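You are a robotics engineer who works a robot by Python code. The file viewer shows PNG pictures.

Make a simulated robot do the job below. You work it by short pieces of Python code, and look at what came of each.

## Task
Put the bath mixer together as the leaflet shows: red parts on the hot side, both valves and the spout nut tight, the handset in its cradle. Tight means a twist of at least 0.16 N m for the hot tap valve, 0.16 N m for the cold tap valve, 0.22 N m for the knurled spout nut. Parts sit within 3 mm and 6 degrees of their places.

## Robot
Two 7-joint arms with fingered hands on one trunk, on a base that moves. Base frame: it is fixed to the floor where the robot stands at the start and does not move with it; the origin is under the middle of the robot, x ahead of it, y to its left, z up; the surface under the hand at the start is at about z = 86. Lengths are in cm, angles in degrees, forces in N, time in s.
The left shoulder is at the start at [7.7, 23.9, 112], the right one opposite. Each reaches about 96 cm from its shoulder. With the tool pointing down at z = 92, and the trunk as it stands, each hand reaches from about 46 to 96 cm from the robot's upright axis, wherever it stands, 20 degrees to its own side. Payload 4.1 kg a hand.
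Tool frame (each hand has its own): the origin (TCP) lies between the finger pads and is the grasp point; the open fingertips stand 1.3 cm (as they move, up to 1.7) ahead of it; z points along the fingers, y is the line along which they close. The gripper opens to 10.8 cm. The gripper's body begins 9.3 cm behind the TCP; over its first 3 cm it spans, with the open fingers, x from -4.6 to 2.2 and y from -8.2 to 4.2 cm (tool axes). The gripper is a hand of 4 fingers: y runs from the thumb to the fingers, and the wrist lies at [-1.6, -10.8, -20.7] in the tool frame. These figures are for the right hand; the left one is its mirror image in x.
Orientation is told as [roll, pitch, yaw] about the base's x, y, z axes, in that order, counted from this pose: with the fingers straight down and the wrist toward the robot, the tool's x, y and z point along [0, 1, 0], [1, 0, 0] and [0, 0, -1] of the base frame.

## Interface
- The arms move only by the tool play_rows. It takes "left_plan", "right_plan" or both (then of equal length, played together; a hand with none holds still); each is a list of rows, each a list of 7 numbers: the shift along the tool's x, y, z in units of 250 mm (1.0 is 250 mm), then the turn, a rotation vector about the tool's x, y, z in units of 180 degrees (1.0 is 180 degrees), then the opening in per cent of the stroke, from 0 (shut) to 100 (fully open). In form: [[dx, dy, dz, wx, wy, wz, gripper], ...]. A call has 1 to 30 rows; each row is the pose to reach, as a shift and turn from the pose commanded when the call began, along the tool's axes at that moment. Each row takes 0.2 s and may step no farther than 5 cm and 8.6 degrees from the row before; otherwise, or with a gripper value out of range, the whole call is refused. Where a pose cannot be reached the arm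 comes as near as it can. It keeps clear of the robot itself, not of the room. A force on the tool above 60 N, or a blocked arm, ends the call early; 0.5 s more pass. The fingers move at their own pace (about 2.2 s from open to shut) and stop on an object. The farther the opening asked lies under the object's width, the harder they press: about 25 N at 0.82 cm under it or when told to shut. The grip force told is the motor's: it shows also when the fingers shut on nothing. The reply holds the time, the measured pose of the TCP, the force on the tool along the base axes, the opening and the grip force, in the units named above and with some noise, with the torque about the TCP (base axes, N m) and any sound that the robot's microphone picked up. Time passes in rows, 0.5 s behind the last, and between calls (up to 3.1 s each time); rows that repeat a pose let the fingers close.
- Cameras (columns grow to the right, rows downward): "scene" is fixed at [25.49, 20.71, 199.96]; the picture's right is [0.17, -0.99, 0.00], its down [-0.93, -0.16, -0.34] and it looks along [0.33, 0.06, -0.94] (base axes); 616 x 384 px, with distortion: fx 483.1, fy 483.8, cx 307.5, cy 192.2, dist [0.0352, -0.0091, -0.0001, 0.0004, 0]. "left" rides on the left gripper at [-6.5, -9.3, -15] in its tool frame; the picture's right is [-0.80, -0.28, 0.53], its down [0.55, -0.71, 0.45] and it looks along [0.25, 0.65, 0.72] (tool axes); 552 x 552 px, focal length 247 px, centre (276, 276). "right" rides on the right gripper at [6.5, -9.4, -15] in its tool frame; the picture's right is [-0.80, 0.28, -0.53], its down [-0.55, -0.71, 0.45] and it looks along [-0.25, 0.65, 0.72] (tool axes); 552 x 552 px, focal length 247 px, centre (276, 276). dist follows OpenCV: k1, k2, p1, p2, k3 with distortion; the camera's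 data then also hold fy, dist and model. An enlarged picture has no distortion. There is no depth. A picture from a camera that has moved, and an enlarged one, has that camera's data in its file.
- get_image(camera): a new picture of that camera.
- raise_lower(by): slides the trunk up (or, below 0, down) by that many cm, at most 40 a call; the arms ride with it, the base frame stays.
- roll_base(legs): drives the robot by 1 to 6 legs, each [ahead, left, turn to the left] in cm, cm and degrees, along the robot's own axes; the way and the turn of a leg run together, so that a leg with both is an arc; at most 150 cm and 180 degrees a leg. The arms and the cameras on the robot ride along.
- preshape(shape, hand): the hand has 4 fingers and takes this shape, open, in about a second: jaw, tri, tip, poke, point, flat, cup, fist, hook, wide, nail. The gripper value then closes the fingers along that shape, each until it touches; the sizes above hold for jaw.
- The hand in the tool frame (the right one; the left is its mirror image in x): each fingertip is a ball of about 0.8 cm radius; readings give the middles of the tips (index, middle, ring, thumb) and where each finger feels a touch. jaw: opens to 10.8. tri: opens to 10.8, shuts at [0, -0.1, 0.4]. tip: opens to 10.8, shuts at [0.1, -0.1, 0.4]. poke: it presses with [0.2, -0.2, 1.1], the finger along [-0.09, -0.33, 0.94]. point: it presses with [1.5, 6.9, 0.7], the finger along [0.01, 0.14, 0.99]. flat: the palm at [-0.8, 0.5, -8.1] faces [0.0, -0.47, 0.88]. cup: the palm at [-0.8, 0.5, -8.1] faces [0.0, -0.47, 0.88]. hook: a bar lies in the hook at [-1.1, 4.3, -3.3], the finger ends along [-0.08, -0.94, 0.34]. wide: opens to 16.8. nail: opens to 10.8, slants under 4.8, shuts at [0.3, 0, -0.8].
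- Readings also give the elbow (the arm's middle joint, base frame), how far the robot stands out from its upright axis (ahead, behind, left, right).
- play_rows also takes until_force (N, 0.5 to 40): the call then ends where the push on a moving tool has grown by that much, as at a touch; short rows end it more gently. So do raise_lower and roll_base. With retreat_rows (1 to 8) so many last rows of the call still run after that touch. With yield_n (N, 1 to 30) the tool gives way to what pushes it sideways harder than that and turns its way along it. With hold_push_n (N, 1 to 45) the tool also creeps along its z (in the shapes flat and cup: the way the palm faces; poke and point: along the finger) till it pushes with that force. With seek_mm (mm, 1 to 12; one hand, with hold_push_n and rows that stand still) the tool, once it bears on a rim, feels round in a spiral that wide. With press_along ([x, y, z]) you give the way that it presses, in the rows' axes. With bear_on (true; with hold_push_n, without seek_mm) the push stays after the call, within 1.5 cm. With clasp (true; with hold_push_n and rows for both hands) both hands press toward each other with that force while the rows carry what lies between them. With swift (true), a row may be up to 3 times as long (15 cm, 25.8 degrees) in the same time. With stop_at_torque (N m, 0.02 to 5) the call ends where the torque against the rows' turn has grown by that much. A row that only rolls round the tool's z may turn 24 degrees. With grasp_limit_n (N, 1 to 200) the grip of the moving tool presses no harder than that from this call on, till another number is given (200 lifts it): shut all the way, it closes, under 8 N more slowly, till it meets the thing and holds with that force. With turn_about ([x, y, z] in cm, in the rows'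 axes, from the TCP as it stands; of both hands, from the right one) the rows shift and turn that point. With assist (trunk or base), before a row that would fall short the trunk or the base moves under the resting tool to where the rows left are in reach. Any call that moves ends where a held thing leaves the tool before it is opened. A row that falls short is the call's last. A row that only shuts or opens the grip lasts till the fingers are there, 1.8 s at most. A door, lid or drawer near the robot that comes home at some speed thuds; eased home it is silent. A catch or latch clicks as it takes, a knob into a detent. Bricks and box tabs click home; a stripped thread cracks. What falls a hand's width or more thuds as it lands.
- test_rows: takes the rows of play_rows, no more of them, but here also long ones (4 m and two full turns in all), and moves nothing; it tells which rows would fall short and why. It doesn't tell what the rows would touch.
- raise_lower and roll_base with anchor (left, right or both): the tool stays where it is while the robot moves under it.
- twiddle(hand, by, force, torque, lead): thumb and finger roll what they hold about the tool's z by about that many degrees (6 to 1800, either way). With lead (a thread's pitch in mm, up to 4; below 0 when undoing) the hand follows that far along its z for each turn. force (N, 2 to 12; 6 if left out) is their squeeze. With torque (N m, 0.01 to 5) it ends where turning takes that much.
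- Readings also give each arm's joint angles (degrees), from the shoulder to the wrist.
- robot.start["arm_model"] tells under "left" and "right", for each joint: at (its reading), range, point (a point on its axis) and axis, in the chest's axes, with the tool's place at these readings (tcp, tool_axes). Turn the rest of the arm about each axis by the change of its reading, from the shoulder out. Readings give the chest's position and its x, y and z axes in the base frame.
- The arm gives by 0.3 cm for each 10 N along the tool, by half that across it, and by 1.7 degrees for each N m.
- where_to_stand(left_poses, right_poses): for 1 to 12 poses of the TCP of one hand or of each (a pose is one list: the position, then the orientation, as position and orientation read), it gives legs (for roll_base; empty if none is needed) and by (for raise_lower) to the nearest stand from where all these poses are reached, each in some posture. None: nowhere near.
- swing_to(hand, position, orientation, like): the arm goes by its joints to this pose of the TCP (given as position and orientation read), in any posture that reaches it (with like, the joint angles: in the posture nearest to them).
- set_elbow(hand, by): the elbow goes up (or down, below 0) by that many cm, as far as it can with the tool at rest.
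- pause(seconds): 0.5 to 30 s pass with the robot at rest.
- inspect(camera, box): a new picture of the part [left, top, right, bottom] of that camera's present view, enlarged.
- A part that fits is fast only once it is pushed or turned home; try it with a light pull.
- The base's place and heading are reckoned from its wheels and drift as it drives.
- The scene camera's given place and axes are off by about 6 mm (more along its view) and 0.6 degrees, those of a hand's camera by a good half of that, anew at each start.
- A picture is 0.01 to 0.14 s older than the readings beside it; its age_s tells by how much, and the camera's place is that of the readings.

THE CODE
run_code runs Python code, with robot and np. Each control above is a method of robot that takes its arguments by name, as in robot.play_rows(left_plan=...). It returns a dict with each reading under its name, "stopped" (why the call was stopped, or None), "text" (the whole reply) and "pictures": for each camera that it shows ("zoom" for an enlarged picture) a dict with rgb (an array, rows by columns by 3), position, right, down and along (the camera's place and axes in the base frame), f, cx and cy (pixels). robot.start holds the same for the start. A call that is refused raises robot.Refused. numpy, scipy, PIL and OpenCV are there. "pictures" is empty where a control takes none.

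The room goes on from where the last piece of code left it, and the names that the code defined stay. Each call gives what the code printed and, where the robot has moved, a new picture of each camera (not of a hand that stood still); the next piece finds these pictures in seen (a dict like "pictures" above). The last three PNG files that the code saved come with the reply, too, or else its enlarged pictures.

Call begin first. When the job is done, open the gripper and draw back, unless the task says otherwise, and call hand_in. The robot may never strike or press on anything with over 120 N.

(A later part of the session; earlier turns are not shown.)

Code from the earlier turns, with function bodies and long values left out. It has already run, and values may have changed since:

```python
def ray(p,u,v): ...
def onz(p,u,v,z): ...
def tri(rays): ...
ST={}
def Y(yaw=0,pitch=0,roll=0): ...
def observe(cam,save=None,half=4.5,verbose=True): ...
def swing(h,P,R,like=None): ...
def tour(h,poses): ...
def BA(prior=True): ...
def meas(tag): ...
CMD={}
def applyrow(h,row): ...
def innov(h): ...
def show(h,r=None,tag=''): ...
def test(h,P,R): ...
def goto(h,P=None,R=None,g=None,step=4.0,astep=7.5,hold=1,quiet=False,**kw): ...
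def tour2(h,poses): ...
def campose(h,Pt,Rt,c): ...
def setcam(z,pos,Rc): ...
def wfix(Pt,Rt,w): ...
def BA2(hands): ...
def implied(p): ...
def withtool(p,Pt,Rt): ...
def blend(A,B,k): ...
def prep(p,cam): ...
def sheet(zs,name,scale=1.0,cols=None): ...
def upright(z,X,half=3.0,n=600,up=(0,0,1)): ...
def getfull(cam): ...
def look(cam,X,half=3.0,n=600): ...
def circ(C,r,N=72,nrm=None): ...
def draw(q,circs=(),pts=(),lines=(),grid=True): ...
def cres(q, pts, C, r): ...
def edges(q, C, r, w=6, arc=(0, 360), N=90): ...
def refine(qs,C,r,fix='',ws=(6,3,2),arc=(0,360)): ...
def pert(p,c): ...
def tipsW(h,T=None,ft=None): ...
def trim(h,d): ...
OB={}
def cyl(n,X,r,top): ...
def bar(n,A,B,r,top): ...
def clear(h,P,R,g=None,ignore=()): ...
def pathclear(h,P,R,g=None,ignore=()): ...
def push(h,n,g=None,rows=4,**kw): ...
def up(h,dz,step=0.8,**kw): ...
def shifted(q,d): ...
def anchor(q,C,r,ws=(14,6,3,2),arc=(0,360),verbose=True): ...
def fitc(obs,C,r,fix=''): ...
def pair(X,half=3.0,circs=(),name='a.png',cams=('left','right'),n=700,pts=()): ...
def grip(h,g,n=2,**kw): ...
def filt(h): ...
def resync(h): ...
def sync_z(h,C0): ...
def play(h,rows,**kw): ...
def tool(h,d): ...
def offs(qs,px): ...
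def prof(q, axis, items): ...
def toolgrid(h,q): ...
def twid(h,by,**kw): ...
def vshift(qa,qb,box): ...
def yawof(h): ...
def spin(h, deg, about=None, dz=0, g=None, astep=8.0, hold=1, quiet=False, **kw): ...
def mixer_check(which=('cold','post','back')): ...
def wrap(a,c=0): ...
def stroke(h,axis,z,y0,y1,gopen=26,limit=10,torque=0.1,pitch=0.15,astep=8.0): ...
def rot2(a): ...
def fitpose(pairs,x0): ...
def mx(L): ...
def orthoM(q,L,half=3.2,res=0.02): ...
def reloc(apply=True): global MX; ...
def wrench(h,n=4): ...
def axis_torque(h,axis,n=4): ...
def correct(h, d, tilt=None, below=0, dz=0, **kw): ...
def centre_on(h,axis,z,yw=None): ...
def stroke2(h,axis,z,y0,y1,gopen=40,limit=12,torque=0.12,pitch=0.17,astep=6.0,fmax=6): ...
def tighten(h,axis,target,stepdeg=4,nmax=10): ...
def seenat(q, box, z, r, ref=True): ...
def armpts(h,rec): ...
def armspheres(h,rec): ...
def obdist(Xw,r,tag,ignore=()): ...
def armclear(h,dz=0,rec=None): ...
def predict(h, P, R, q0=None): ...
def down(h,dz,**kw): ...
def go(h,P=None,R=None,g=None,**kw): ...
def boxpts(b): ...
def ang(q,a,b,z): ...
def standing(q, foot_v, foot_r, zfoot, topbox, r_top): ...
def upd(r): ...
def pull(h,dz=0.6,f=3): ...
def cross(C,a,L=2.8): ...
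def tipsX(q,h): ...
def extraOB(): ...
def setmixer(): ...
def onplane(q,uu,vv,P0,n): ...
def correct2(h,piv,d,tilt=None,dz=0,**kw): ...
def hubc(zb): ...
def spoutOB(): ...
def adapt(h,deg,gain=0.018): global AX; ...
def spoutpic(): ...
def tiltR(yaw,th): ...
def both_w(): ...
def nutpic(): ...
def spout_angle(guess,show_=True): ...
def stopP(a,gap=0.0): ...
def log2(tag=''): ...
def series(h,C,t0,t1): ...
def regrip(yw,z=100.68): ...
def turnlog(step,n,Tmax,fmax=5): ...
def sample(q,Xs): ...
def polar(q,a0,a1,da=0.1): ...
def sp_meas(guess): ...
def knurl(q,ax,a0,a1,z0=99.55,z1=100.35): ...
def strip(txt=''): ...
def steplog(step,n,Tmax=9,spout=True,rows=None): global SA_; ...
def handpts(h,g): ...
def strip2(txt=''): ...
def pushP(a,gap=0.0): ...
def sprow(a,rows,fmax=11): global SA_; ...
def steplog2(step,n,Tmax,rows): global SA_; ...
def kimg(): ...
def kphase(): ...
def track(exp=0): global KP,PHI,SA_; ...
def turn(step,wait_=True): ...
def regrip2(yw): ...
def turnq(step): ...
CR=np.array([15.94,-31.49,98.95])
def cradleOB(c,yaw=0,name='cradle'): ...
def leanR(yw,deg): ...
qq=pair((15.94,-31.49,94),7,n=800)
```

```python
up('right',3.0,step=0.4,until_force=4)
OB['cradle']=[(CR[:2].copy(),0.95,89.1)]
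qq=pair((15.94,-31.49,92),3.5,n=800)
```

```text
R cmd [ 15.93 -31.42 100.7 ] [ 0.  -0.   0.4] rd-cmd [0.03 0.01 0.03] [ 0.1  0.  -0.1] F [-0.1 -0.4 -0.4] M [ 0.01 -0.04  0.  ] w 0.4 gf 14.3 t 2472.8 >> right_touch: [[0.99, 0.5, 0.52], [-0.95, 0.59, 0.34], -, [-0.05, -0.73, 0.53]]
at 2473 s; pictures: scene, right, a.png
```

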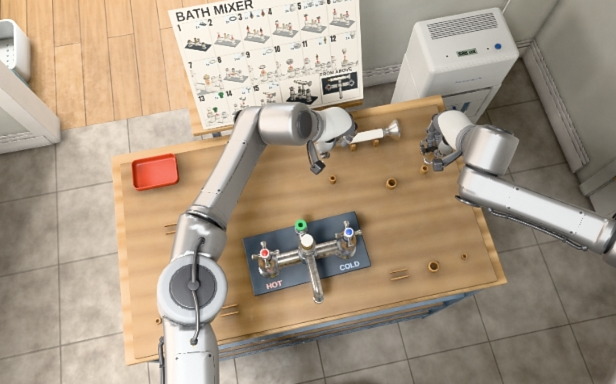

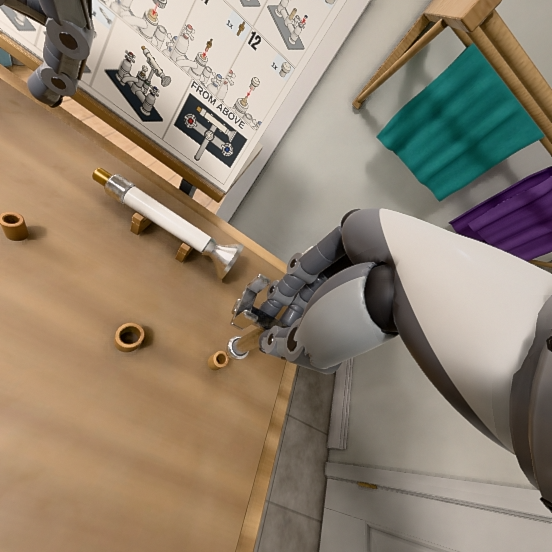

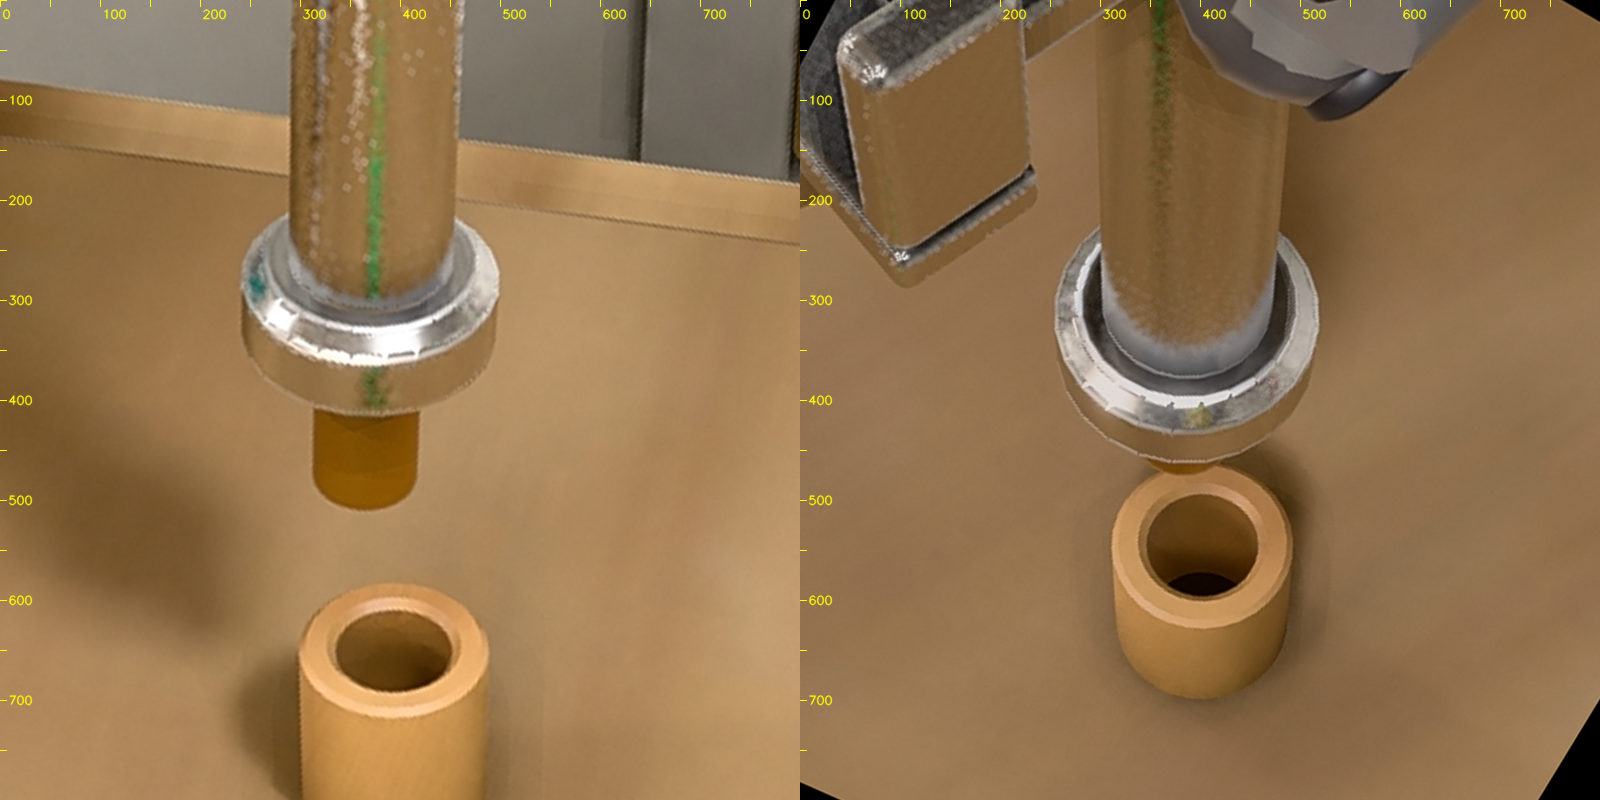

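```python
go('left',(18,-2,109),Y(-62)); go('left',(13,17,107),Y(-62)); go('left',(12,19,100),Y(-62))
print(armclear('left'),ST['left_joint angles'])
go('right',(15.9,-31.4,108),step=1.5)
go('right',(15,-10,109),Y(3.1),step=2.5)
go('right',(11,1.75,109),Y(3.1),step=2.0)
go('right',(5.3,1.75,107.2),Y(3.1),step=1.0)
print(armclear('right',-3),clear('right',(5.3,1.75,104.3),Y(3.1),g=20))
qq=pair((5.42,1.76,98.0),3.2,n=800)
```

```text
L cmd [ 17.89  -2.01 109.02] [ -0.  -0. -62.] rd-cmd [-0.11 -0.01  0.01] [-0.2 -0.  -0.2] F [ 0.2 -0.5 -0.9] M [ 0.01 -0.    0.  ] w 3.21 gf 0.2 t 2474.1 >> right_touch: [[1.01, 0.57, 0.55], [-1.02, 0.54, 0.44], -, [0.02, -0.73, 0.51]]
 L cmd [ 12.99  17.06 106.97] [  0.  -0. -62.] rd-cmd [-0.03  0.12 -0.07] [-0.1 -0.2 -0.1] F [ 0.1 -0.1 -0.1] M [0.01 0.04 0.02] w 3.21 gf 0.0 t 2475.8 >> right_touch: [[1.04, 0.48, 0.52], [-1.04, 0.63, 0.39], -, [-0.04, -0.76, 0.49]]
 L cmd [12.04 18.97 99.96] [  0.  -0. -62.] rd-cmd [ 0.13 -0.1  -0.11] [-0.1 -0.2 -0.1] F [ 0.6  0.3 -0.3] M [ 0.01 -0.    0.01] w 3.21 gf 0.1 t 2477.7 >> right_touch: [[0.97, 0.47, 0.4], [-1.0, 0.62, 0.41], -, [0.06, -0.67, 0.49]]
[(21.54, 'hot', 'housing'), (25.87, 'railB', 'forearm')] [77.2, 58.1, -85.9, 72.3, -54.9, 45.4, 131.6]
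 R cmd [ 15.91 -31.41 107.99] [ 0.  -0.   0.4] rd-cmd [ 0.1  -0.07 -0.07] [ 0.1  0.  -0.1] F [-0.1  1.2 -1.1] M [-0.    0.02  0.02] w 0.4 gf 14.0 t 2480.1 >> right_touch: [[1.02, 0.47, 0.53], [-0.99, 0.71, 0.43], -, [0.01, -0.69, 0.48]]
 R cmd [ 14.99  -9.99 108.99] [0.  0.  3.1] rd-cmd [-0.07  0.1  -0.04] [0.1 0.  0.1] F [ 0.7 -0.2 -2.2] M [ 0.    0.01 -0.01] w 0.4 gf 14.4 t 2482.6 >> right_touch: [[0.99, 0.51, 0.5], [-1.03, 0.54, 0.43], -, [-0.01, -0.74, 0.43]]
 R cmd [ 10.99   1.77 108.99] [0.  0.  3.1] rd-cmd [-0.07  0.14 -0.06] [0.1 0.  0.1] F [ 0.9  0.7 -1.3] M [0.   0.03 0.02] w 0.4 gf 14.2 t 2484.7 >> right_touch: [[1.02, 0.48, 0.49], [-1.05, 0.59, 0.35], -, [0.02, -0.73, 0.43]]
 R cmd [  5.3    1.76 107.2 ] [0.  0.  3.1] rd-cmd [0.03 0.07 0.01] [0.1 0.  0.1] F [-0.5 -0.1 -1.6] M [-0.    0.02 -0.01] w 0.4 gf 13.8 t 2487.4 >> right_touch: [[0.97, 0.48, 0.55], [-1.05, 0.66, 0.39], -, [0.01, -0.65, 0.37]]
[(14.73, 'dpin', 'forearm'), (16.62, 'cold', 'forearm')] [(0.49, 'dpin', 'thumb1'), (2.81, 'post', 'thumb'), (4.34, 'spout', 'thumb')]
at 2487 s; pictures: scene, right, left, a.png
```

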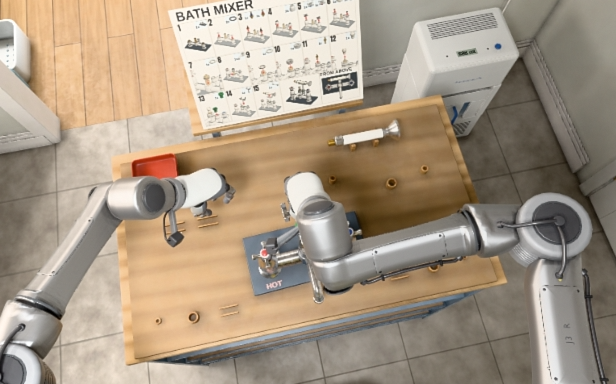

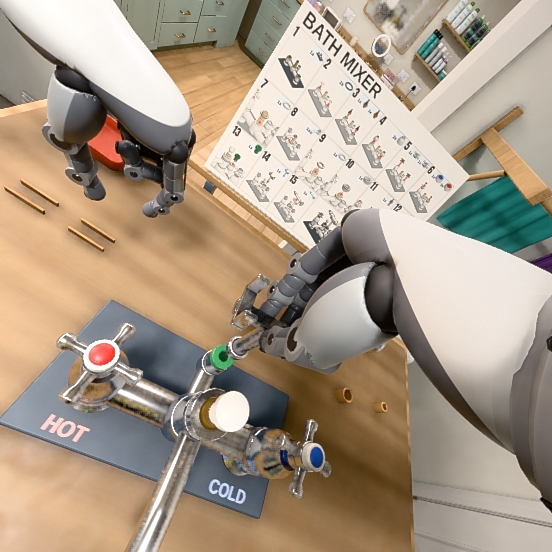

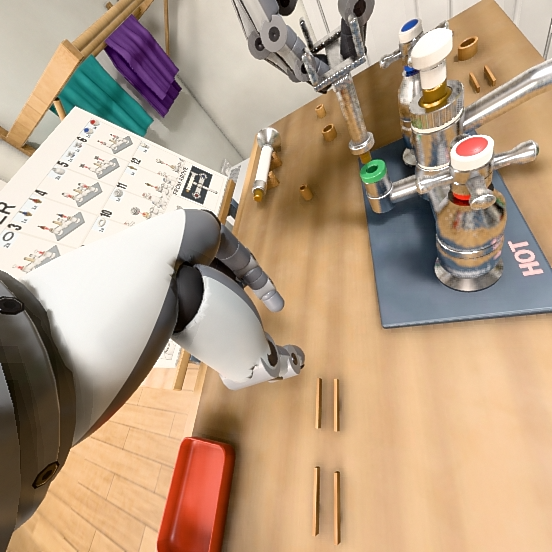

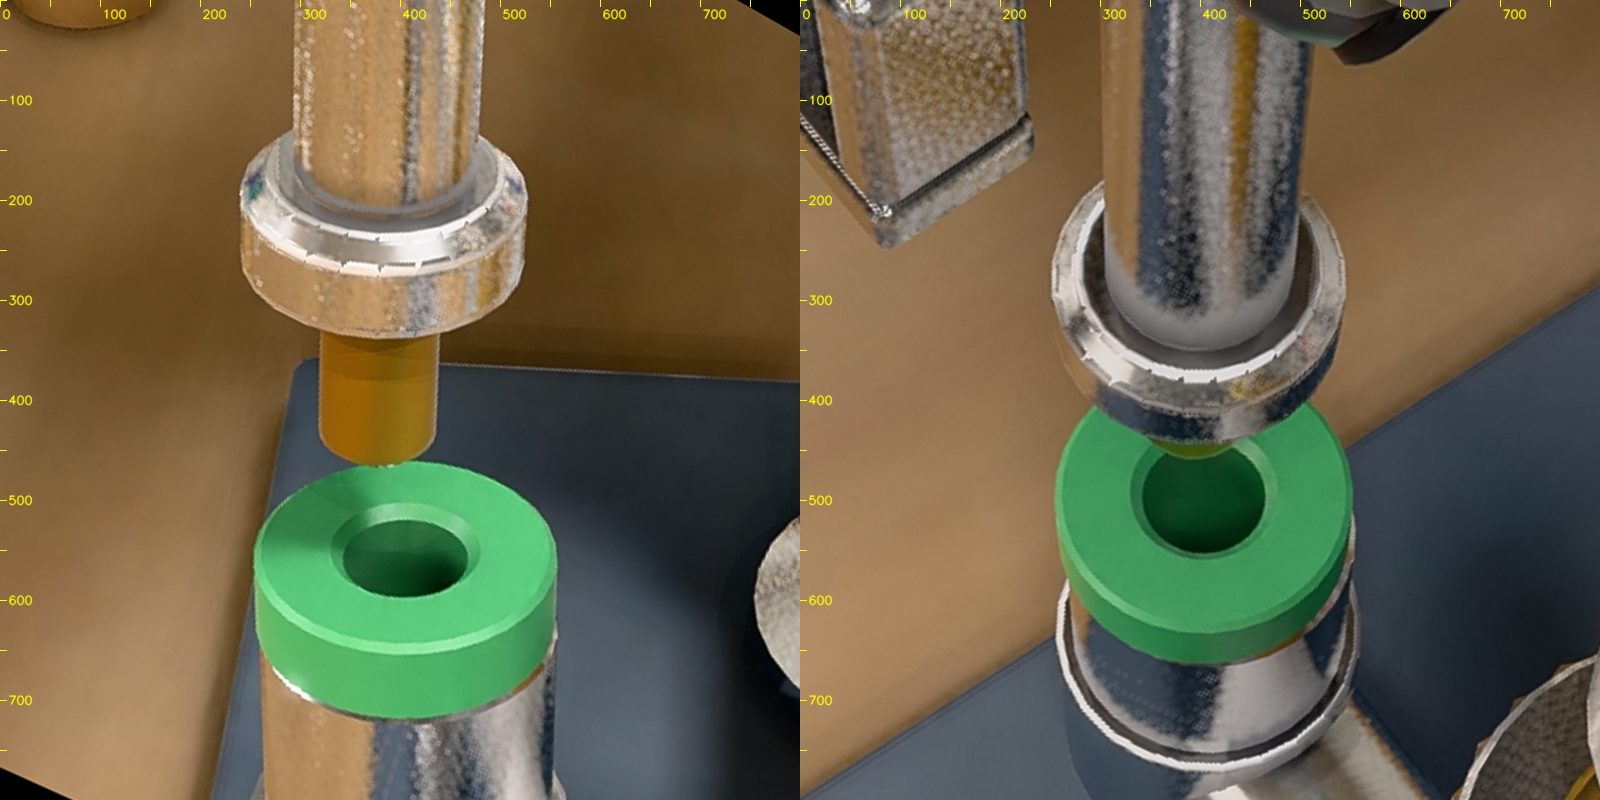

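```python
d=offs(qq,[-27.5,-11]); t=offs(qq,[10.5/4.2,11.3/6.5]); print(d,t)
correct('right',d,t,below=9.55,dz=-0.7)
qq=pair((5.42,1.76,97.8),3.2,n=800)
qp=pair((5.42,1.76,106.5),5,n=800,name='b.png')
```

```text
[ 0.23 -0.04  0.  ] [-0.02 -0.    0.  ]
 R cmd [  5.26   1.84 106.5 ] [-0.2  1.1  3.1] rd-cmd [ 0.15 -0.14  0.07] [-0.1  0.1  0.2] F [-0.4 -0.1 -0.9] M [-0.01  0.05 -0.04] w 0.4 gf 14.6 t 2488.9 >> right_mean force: [0.08, -0.17, -0.98] | right_touch: [[0.97, 0.53, 0.5], [-0.97, 0.58, 0.37], -, [-0.02, -0.77, 0.33]]
at 2489 s; pictures: scene, right, a.png, b.png
```

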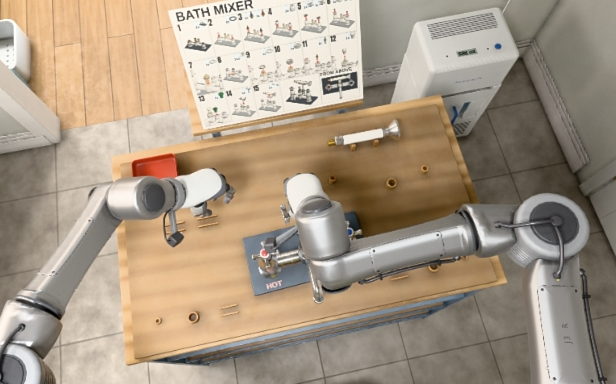

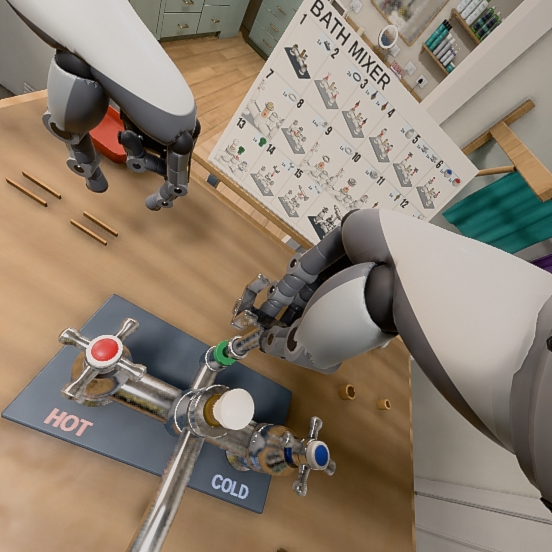

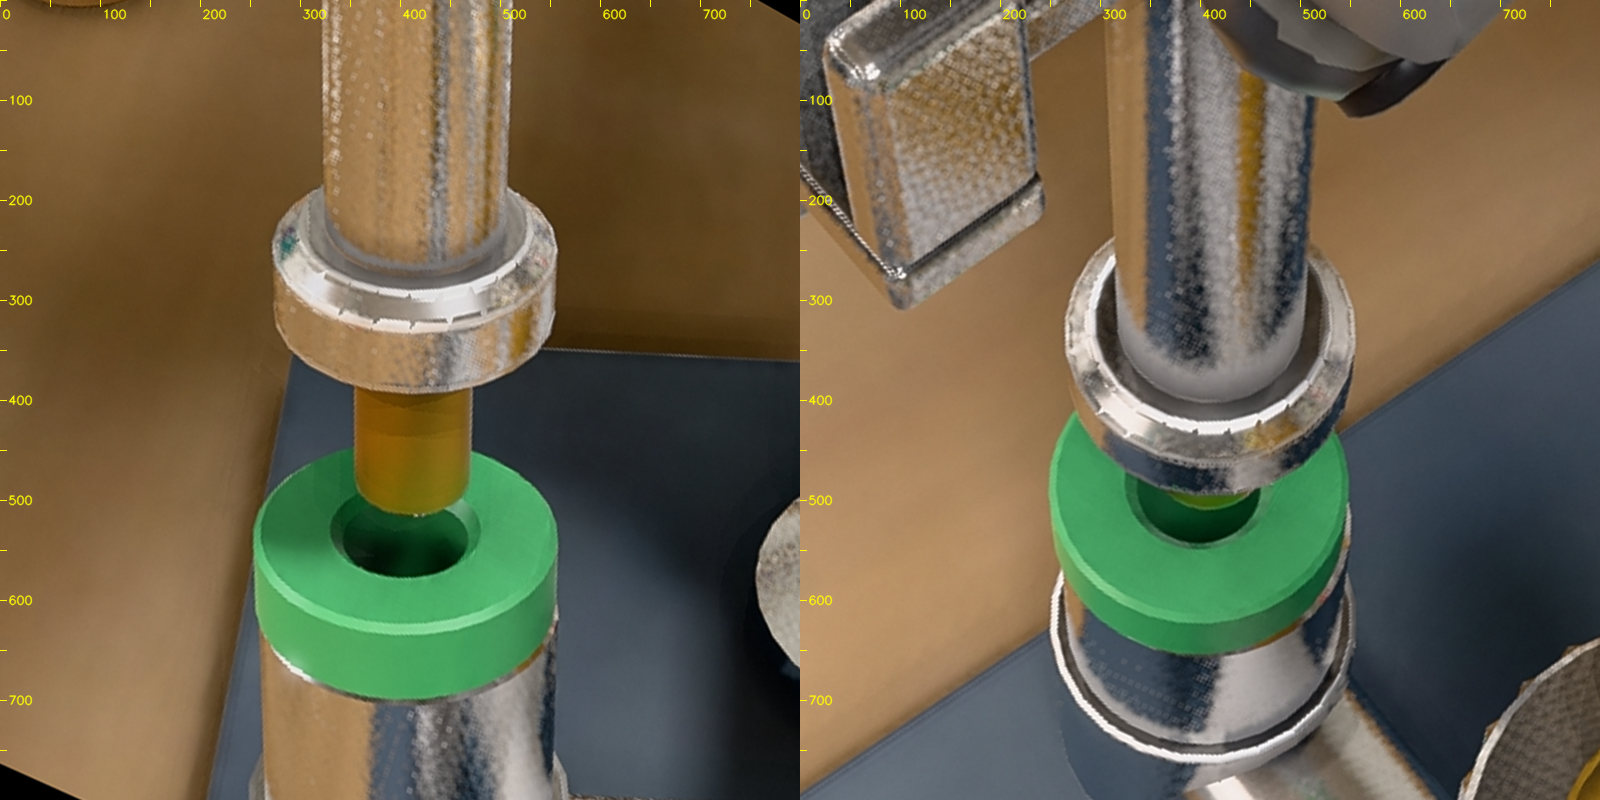

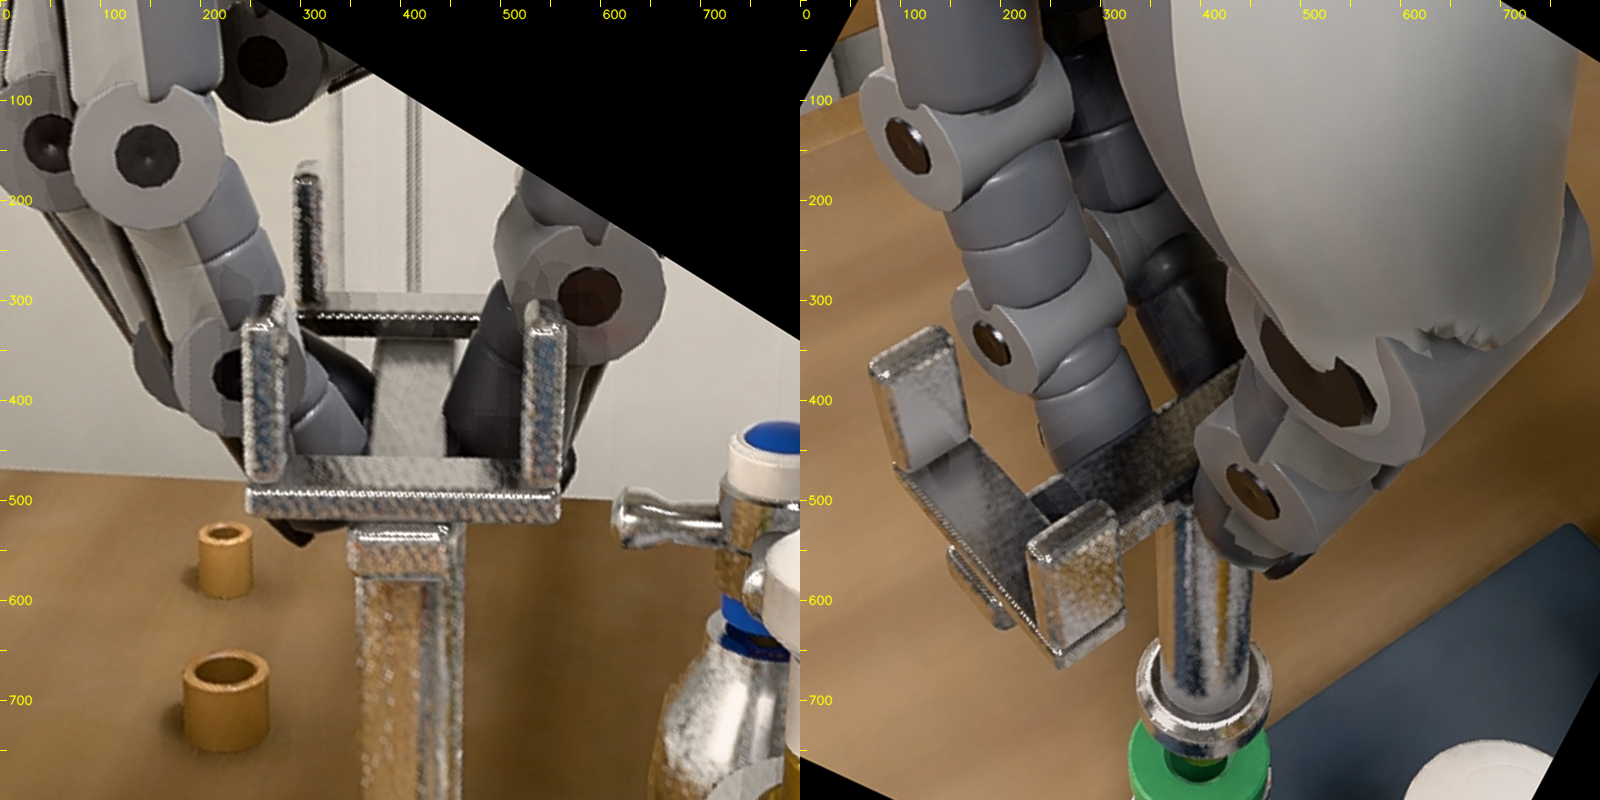

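```python
A,e1=tri([ray(qp[0],267,312),ray(qp[1],112,352)]); B,e2=tri([ray(qp[0],546,315),ray(qp[1],272,527)]); print(A,B,e1,e2)
zt=(A[2]+B[2])/2
Cc=onz(qp[0],308,170,zt); A2=onz(qp[0],267,312,zt); B2=onz(qp[0],546,315,zt); print(Cc,A2,B2)
print('yaw AB',np.degrees(np.arctan2((A-B)[1],(A-B)[0])),'yaw AC',np.degrees(np.arctan2(-(A2-Cc)[0],(A2-Cc)[1])))
# bar's edges in the right picture
zb=zt-2.3
p1=onz(qp[1],226,497,zb); p2=onz(qp[1],436,366,zb); print('bar far edge',np.degrees(np.arctan2(-(p1-p2)[0],(p1-p2)[1])))
p1=onz(qp[0],399,535,zb); p2=onz(qp[0],415,338,zb); print('bar mid',p1,p2,np.degrees(np.arctan2(-(p1-p2)[0],(p1-p2)[1])))
p1=onz(qp[1],97,468,zb+0.4); p2=onz(qp[1],259,655,zb+0.4); print('fork edge',np.degrees(np.arctan2((p1-p2)[1],(p1-p2)[0])))
```

```text
[  6.37   4.94 108.61] [  3.42   4.62 108.61] [0.026061603672588182, 0.02606160367259001] [0.022645067103560818, 0.02264506710356791]
[  7.14  -1.38 108.61] [  6.4    4.89 108.61] [  3.44   4.57 108.61]
yaw AB 6.203448182047033 yaw AC 6.710751547692743
bar far edge 5.279247397775493
bar mid [  4.91   5.38 106.31] [  5.63  -1.2  106.31] 6.2599535157116
fork edge 6.556006502323493
at 2489 s; pictures: none, as the robot has not moved
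```

```python
d=offs(qq,[7.5,9.5]); print(d)
spin('right',-3.2,about=np.array([5.38,1.7,0]),astep=1.0)
correct('right',d,dz=-0.2)
qq=pair((5.42,1.76,97.6),3.2,n=800)
```

```text
[-0.05 -0.06  0.  ]
spin R cmd [  5.27   1.84 106.5 ] [-0.2  1.1 -0.1] rd-cmd [ 0.09 -0.14  0.05] [-0.2  0.3  0. ] F [ 0.3 -0.2 -1.2] M [-0.02  0.04  0.02] w 0.4 gf 13.8 t 2490.4 >> right_touch: [[1.03, 0.51, 0.57], [-1.04, 0.59, 0.41], -, [-0.08, -0.69, 0.44]]
 R cmd [  5.32   1.9  106.3 ] [-0.2  1.1 -0.1] rd-cmd [-0.09  0.03  0.04] [-0.2  0.3  0. ] F [-0.4  0.1 -1.6] M [ 0.02 -0.02  0.  ] w 0.4 gf 13.9 t 2491.5 >> right_mean force: [0.1, 0.22, -1.18] | right_touch: [[1.05, 0.46, 0.48], [-1.04, 0.52, 0.43], -, [0.0, -0.69, 0.4]]
at 2491 s; pictures: scene, right, a.png
```

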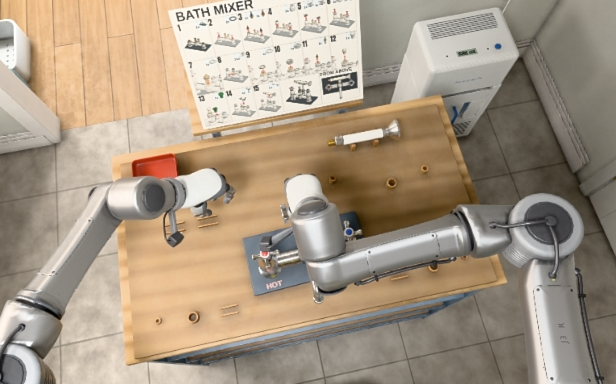

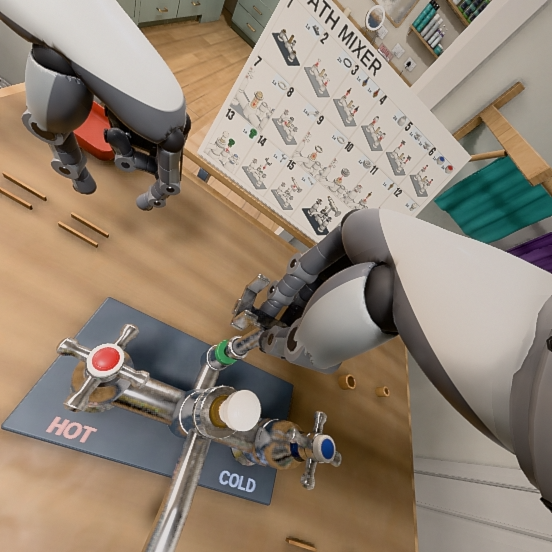

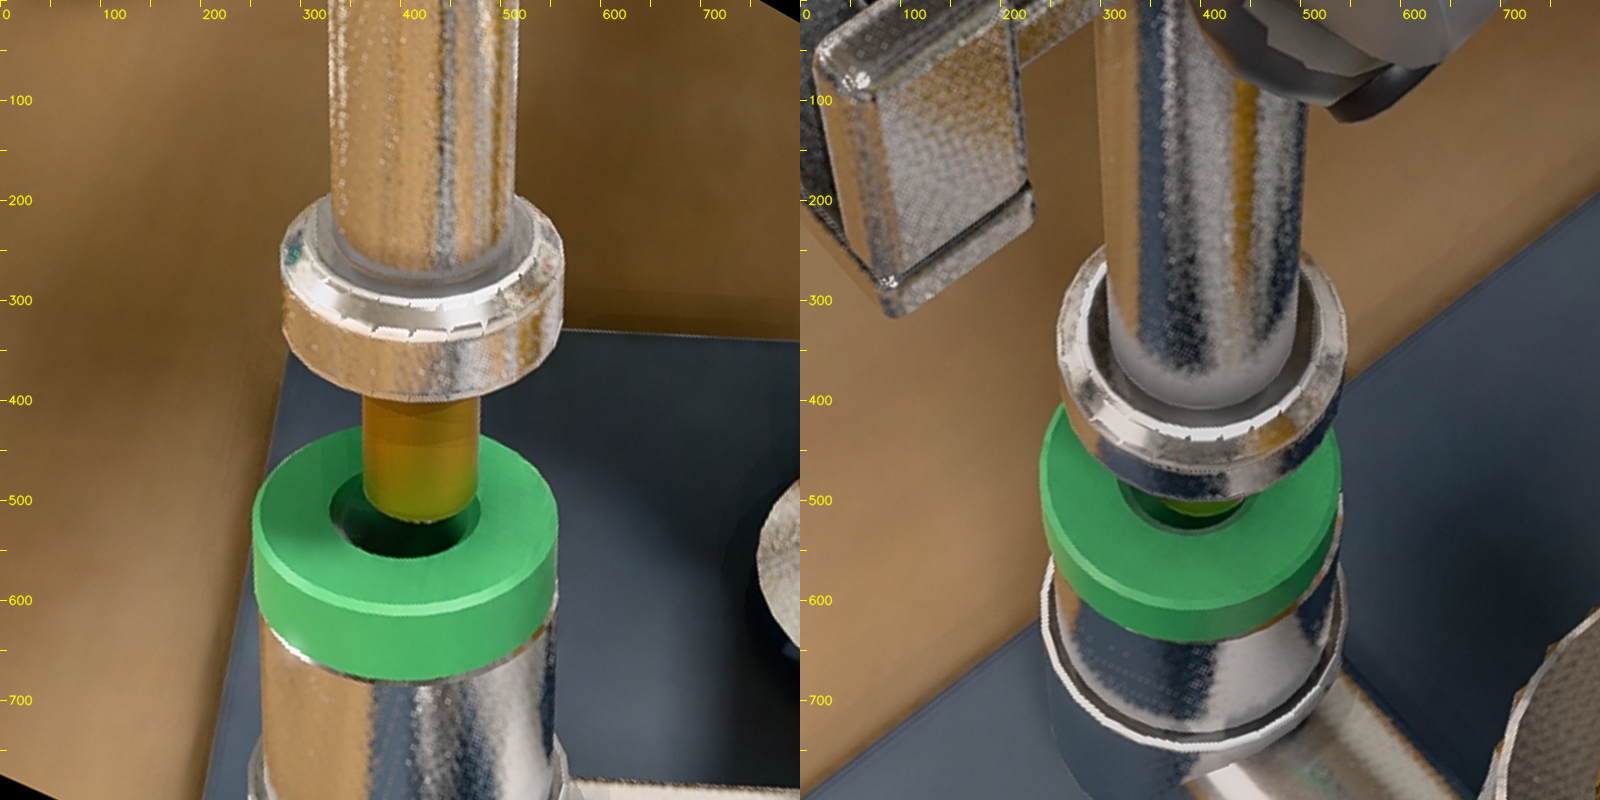

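```python
d=offs(qq,[15.5,11]); print(d)
correct('right',d)
qq=pair((5.42,1.76,97.6),3.2,n=800,name='b.png')
down('right',1.0,step=0.07,until=2.0)
qq2=pair((5.42,1.76,97.2),3.2,n=800)
```

```text
[-0.12 -0.02  0.  ]
 R cmd [  5.45   1.92 106.3 ] [-0.2  1.1 -0.1] rd-cmd [-0.08 -0.05 -0.1 ] [-0.2  0.3  0. ] F [ 0.7 -0.1 -1.8] M [0.04 0.01 0.02] w 0.4 gf 13.7 t 2492.6 >> right_mean force: [0.03, 0.11, -0.88] | right_touch: [[0.94, 0.51, 0.5], [-0.98, 0.56, 0.46], -, [-0.05, -0.73, 0.36]]
down R cmd [  5.45   1.92 105.3 ] [-0.2  1.1 -0.1] rd-cmd [ 0.06  0.01 -0.12] [-0.2  0.3  0. ] F [ 0.3  0.7 -0.9] M [ 0.02  0.02 -0.01] w 0.4 gf 14.1 t 2496.5 >> right_mean force: [-0.12, -0.05, -1.2] | right_touch: [[1.0, 0.51, 0.47], [-0.91, 0.56, 0.47], -, [0.02, -0.76, 0.45]]
at 2496 s; pictures: scene, right, b.png, a.png
```

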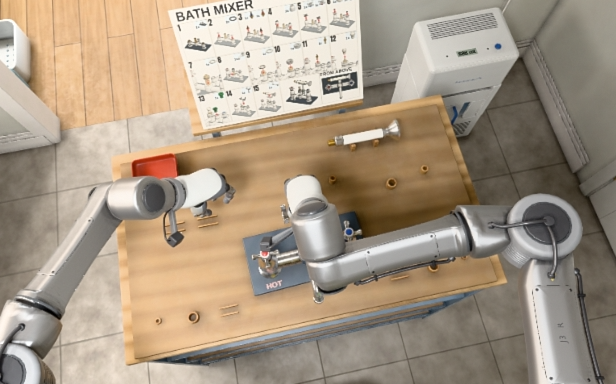

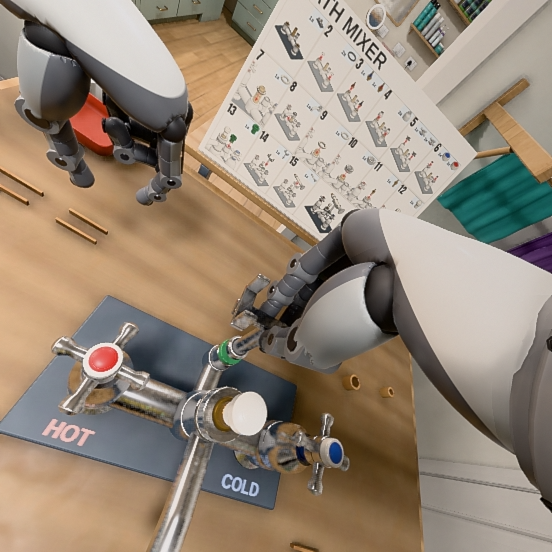

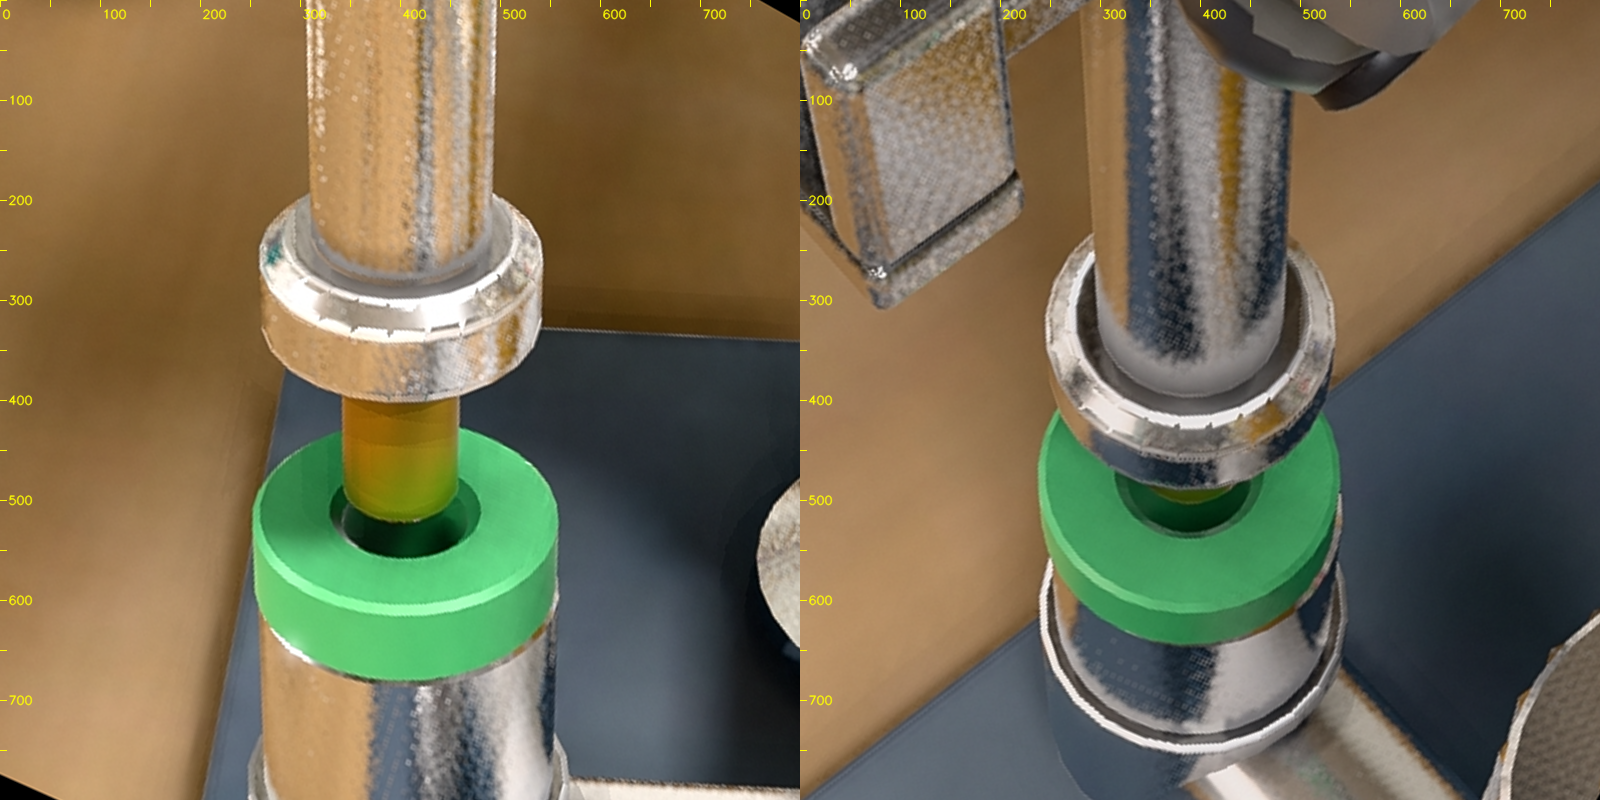

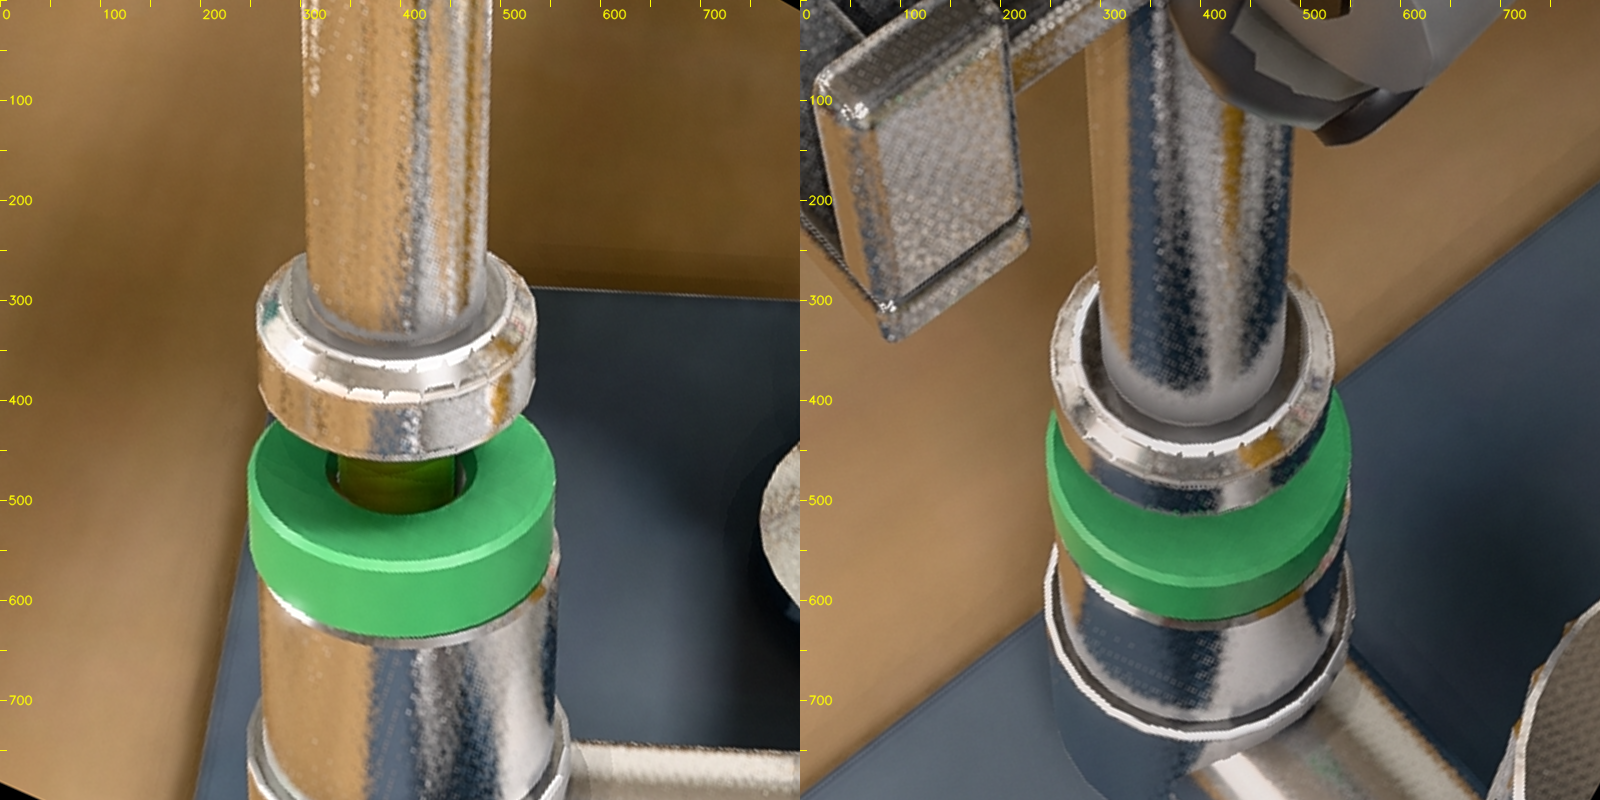

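```python
d=offs(qq2,[-10,-6]); print(d)
correct('right',d*0.9)
print(clear('right',CMD['right'][0]-[0,0,1.1],CMD['right'][1],g=5))
down('right',1.3,step=0.07,until=2.5)
qq=pair((5.42,1.76,97.0),3.2,n=800)
```

```text
[ 0.08 -0.    0.  ]
 R cmd [  5.37   1.92 105.3 ] [-0.2  1.1 -0.1] rd-cmd [-0.08 -0.09 -0.06] [-0.2  0.3  0. ] F [ 0.1  0.2 -1.1] M [ 0.    0.   -0.04] w 0.4 gf 14.2 t 2497.6 >> right_mean force: [-0.37, 0.03, -1.18] | right_touch: [[0.96, 0.44, 0.51], [-0.92, 0.6, 0.41], -, [-0.07, -0.74, 0.41]]
[(1.28, 'dpin', 'thumb1'), (3.3, 'post', 'thumb'), (4.67, 'spout', 'thumb')]
down R cmd [  5.37   1.92 104.19] [-0.2  1.1 -0.1] rd-cmd [0.1 0.  0. ] [-0.2  0.3  0. ] F [-0.   0.4 -0.4] M [ 0.01 -0.01  0.  ] w 0.6 gf 14.3 t 2501.7 >> right_touch: [[1.06, 0.54, 0.53], [-0.9, 0.66, 0.42], -, [0.0, -0.77, 0.39]] | stopped in row 18 (right hand): the force on the tool changed by as much as was asked; the commanded pose now lies on the row's line, as far along as the tool got
at 2502 s; pictures: scene, right, a.png
```

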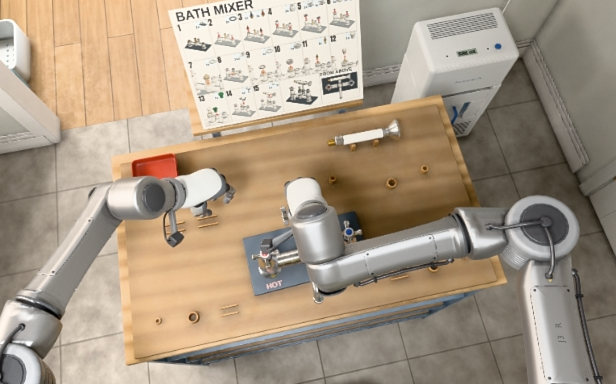

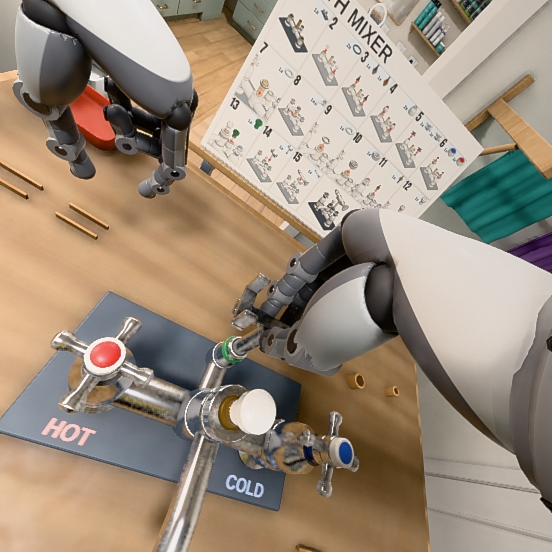

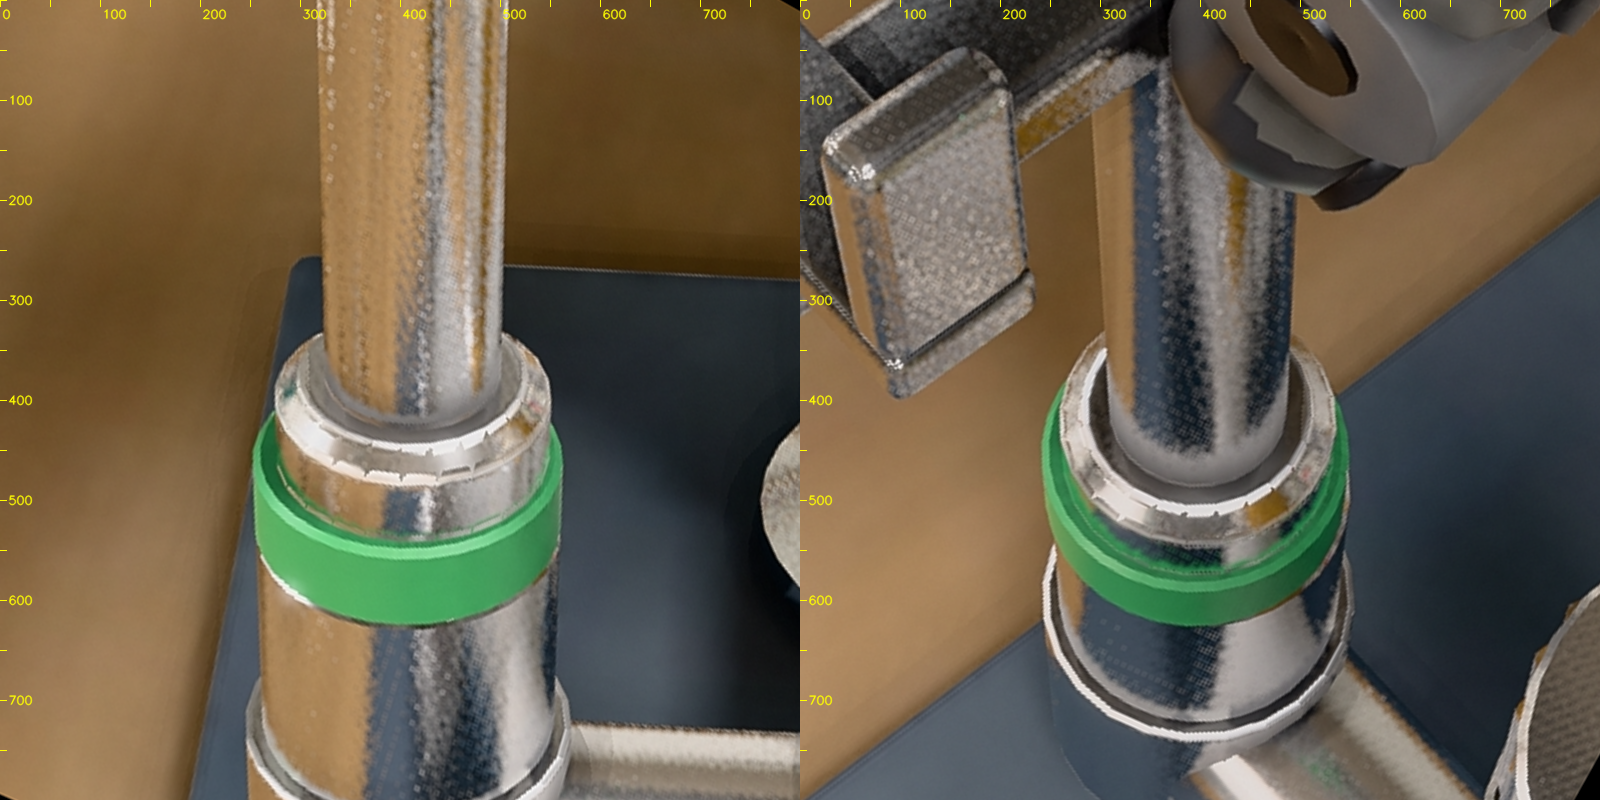

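```python
qp=pair((5.42,1.76,104.4),5,n=800)
```

```text
at 2502 s; pictures: a.png
```

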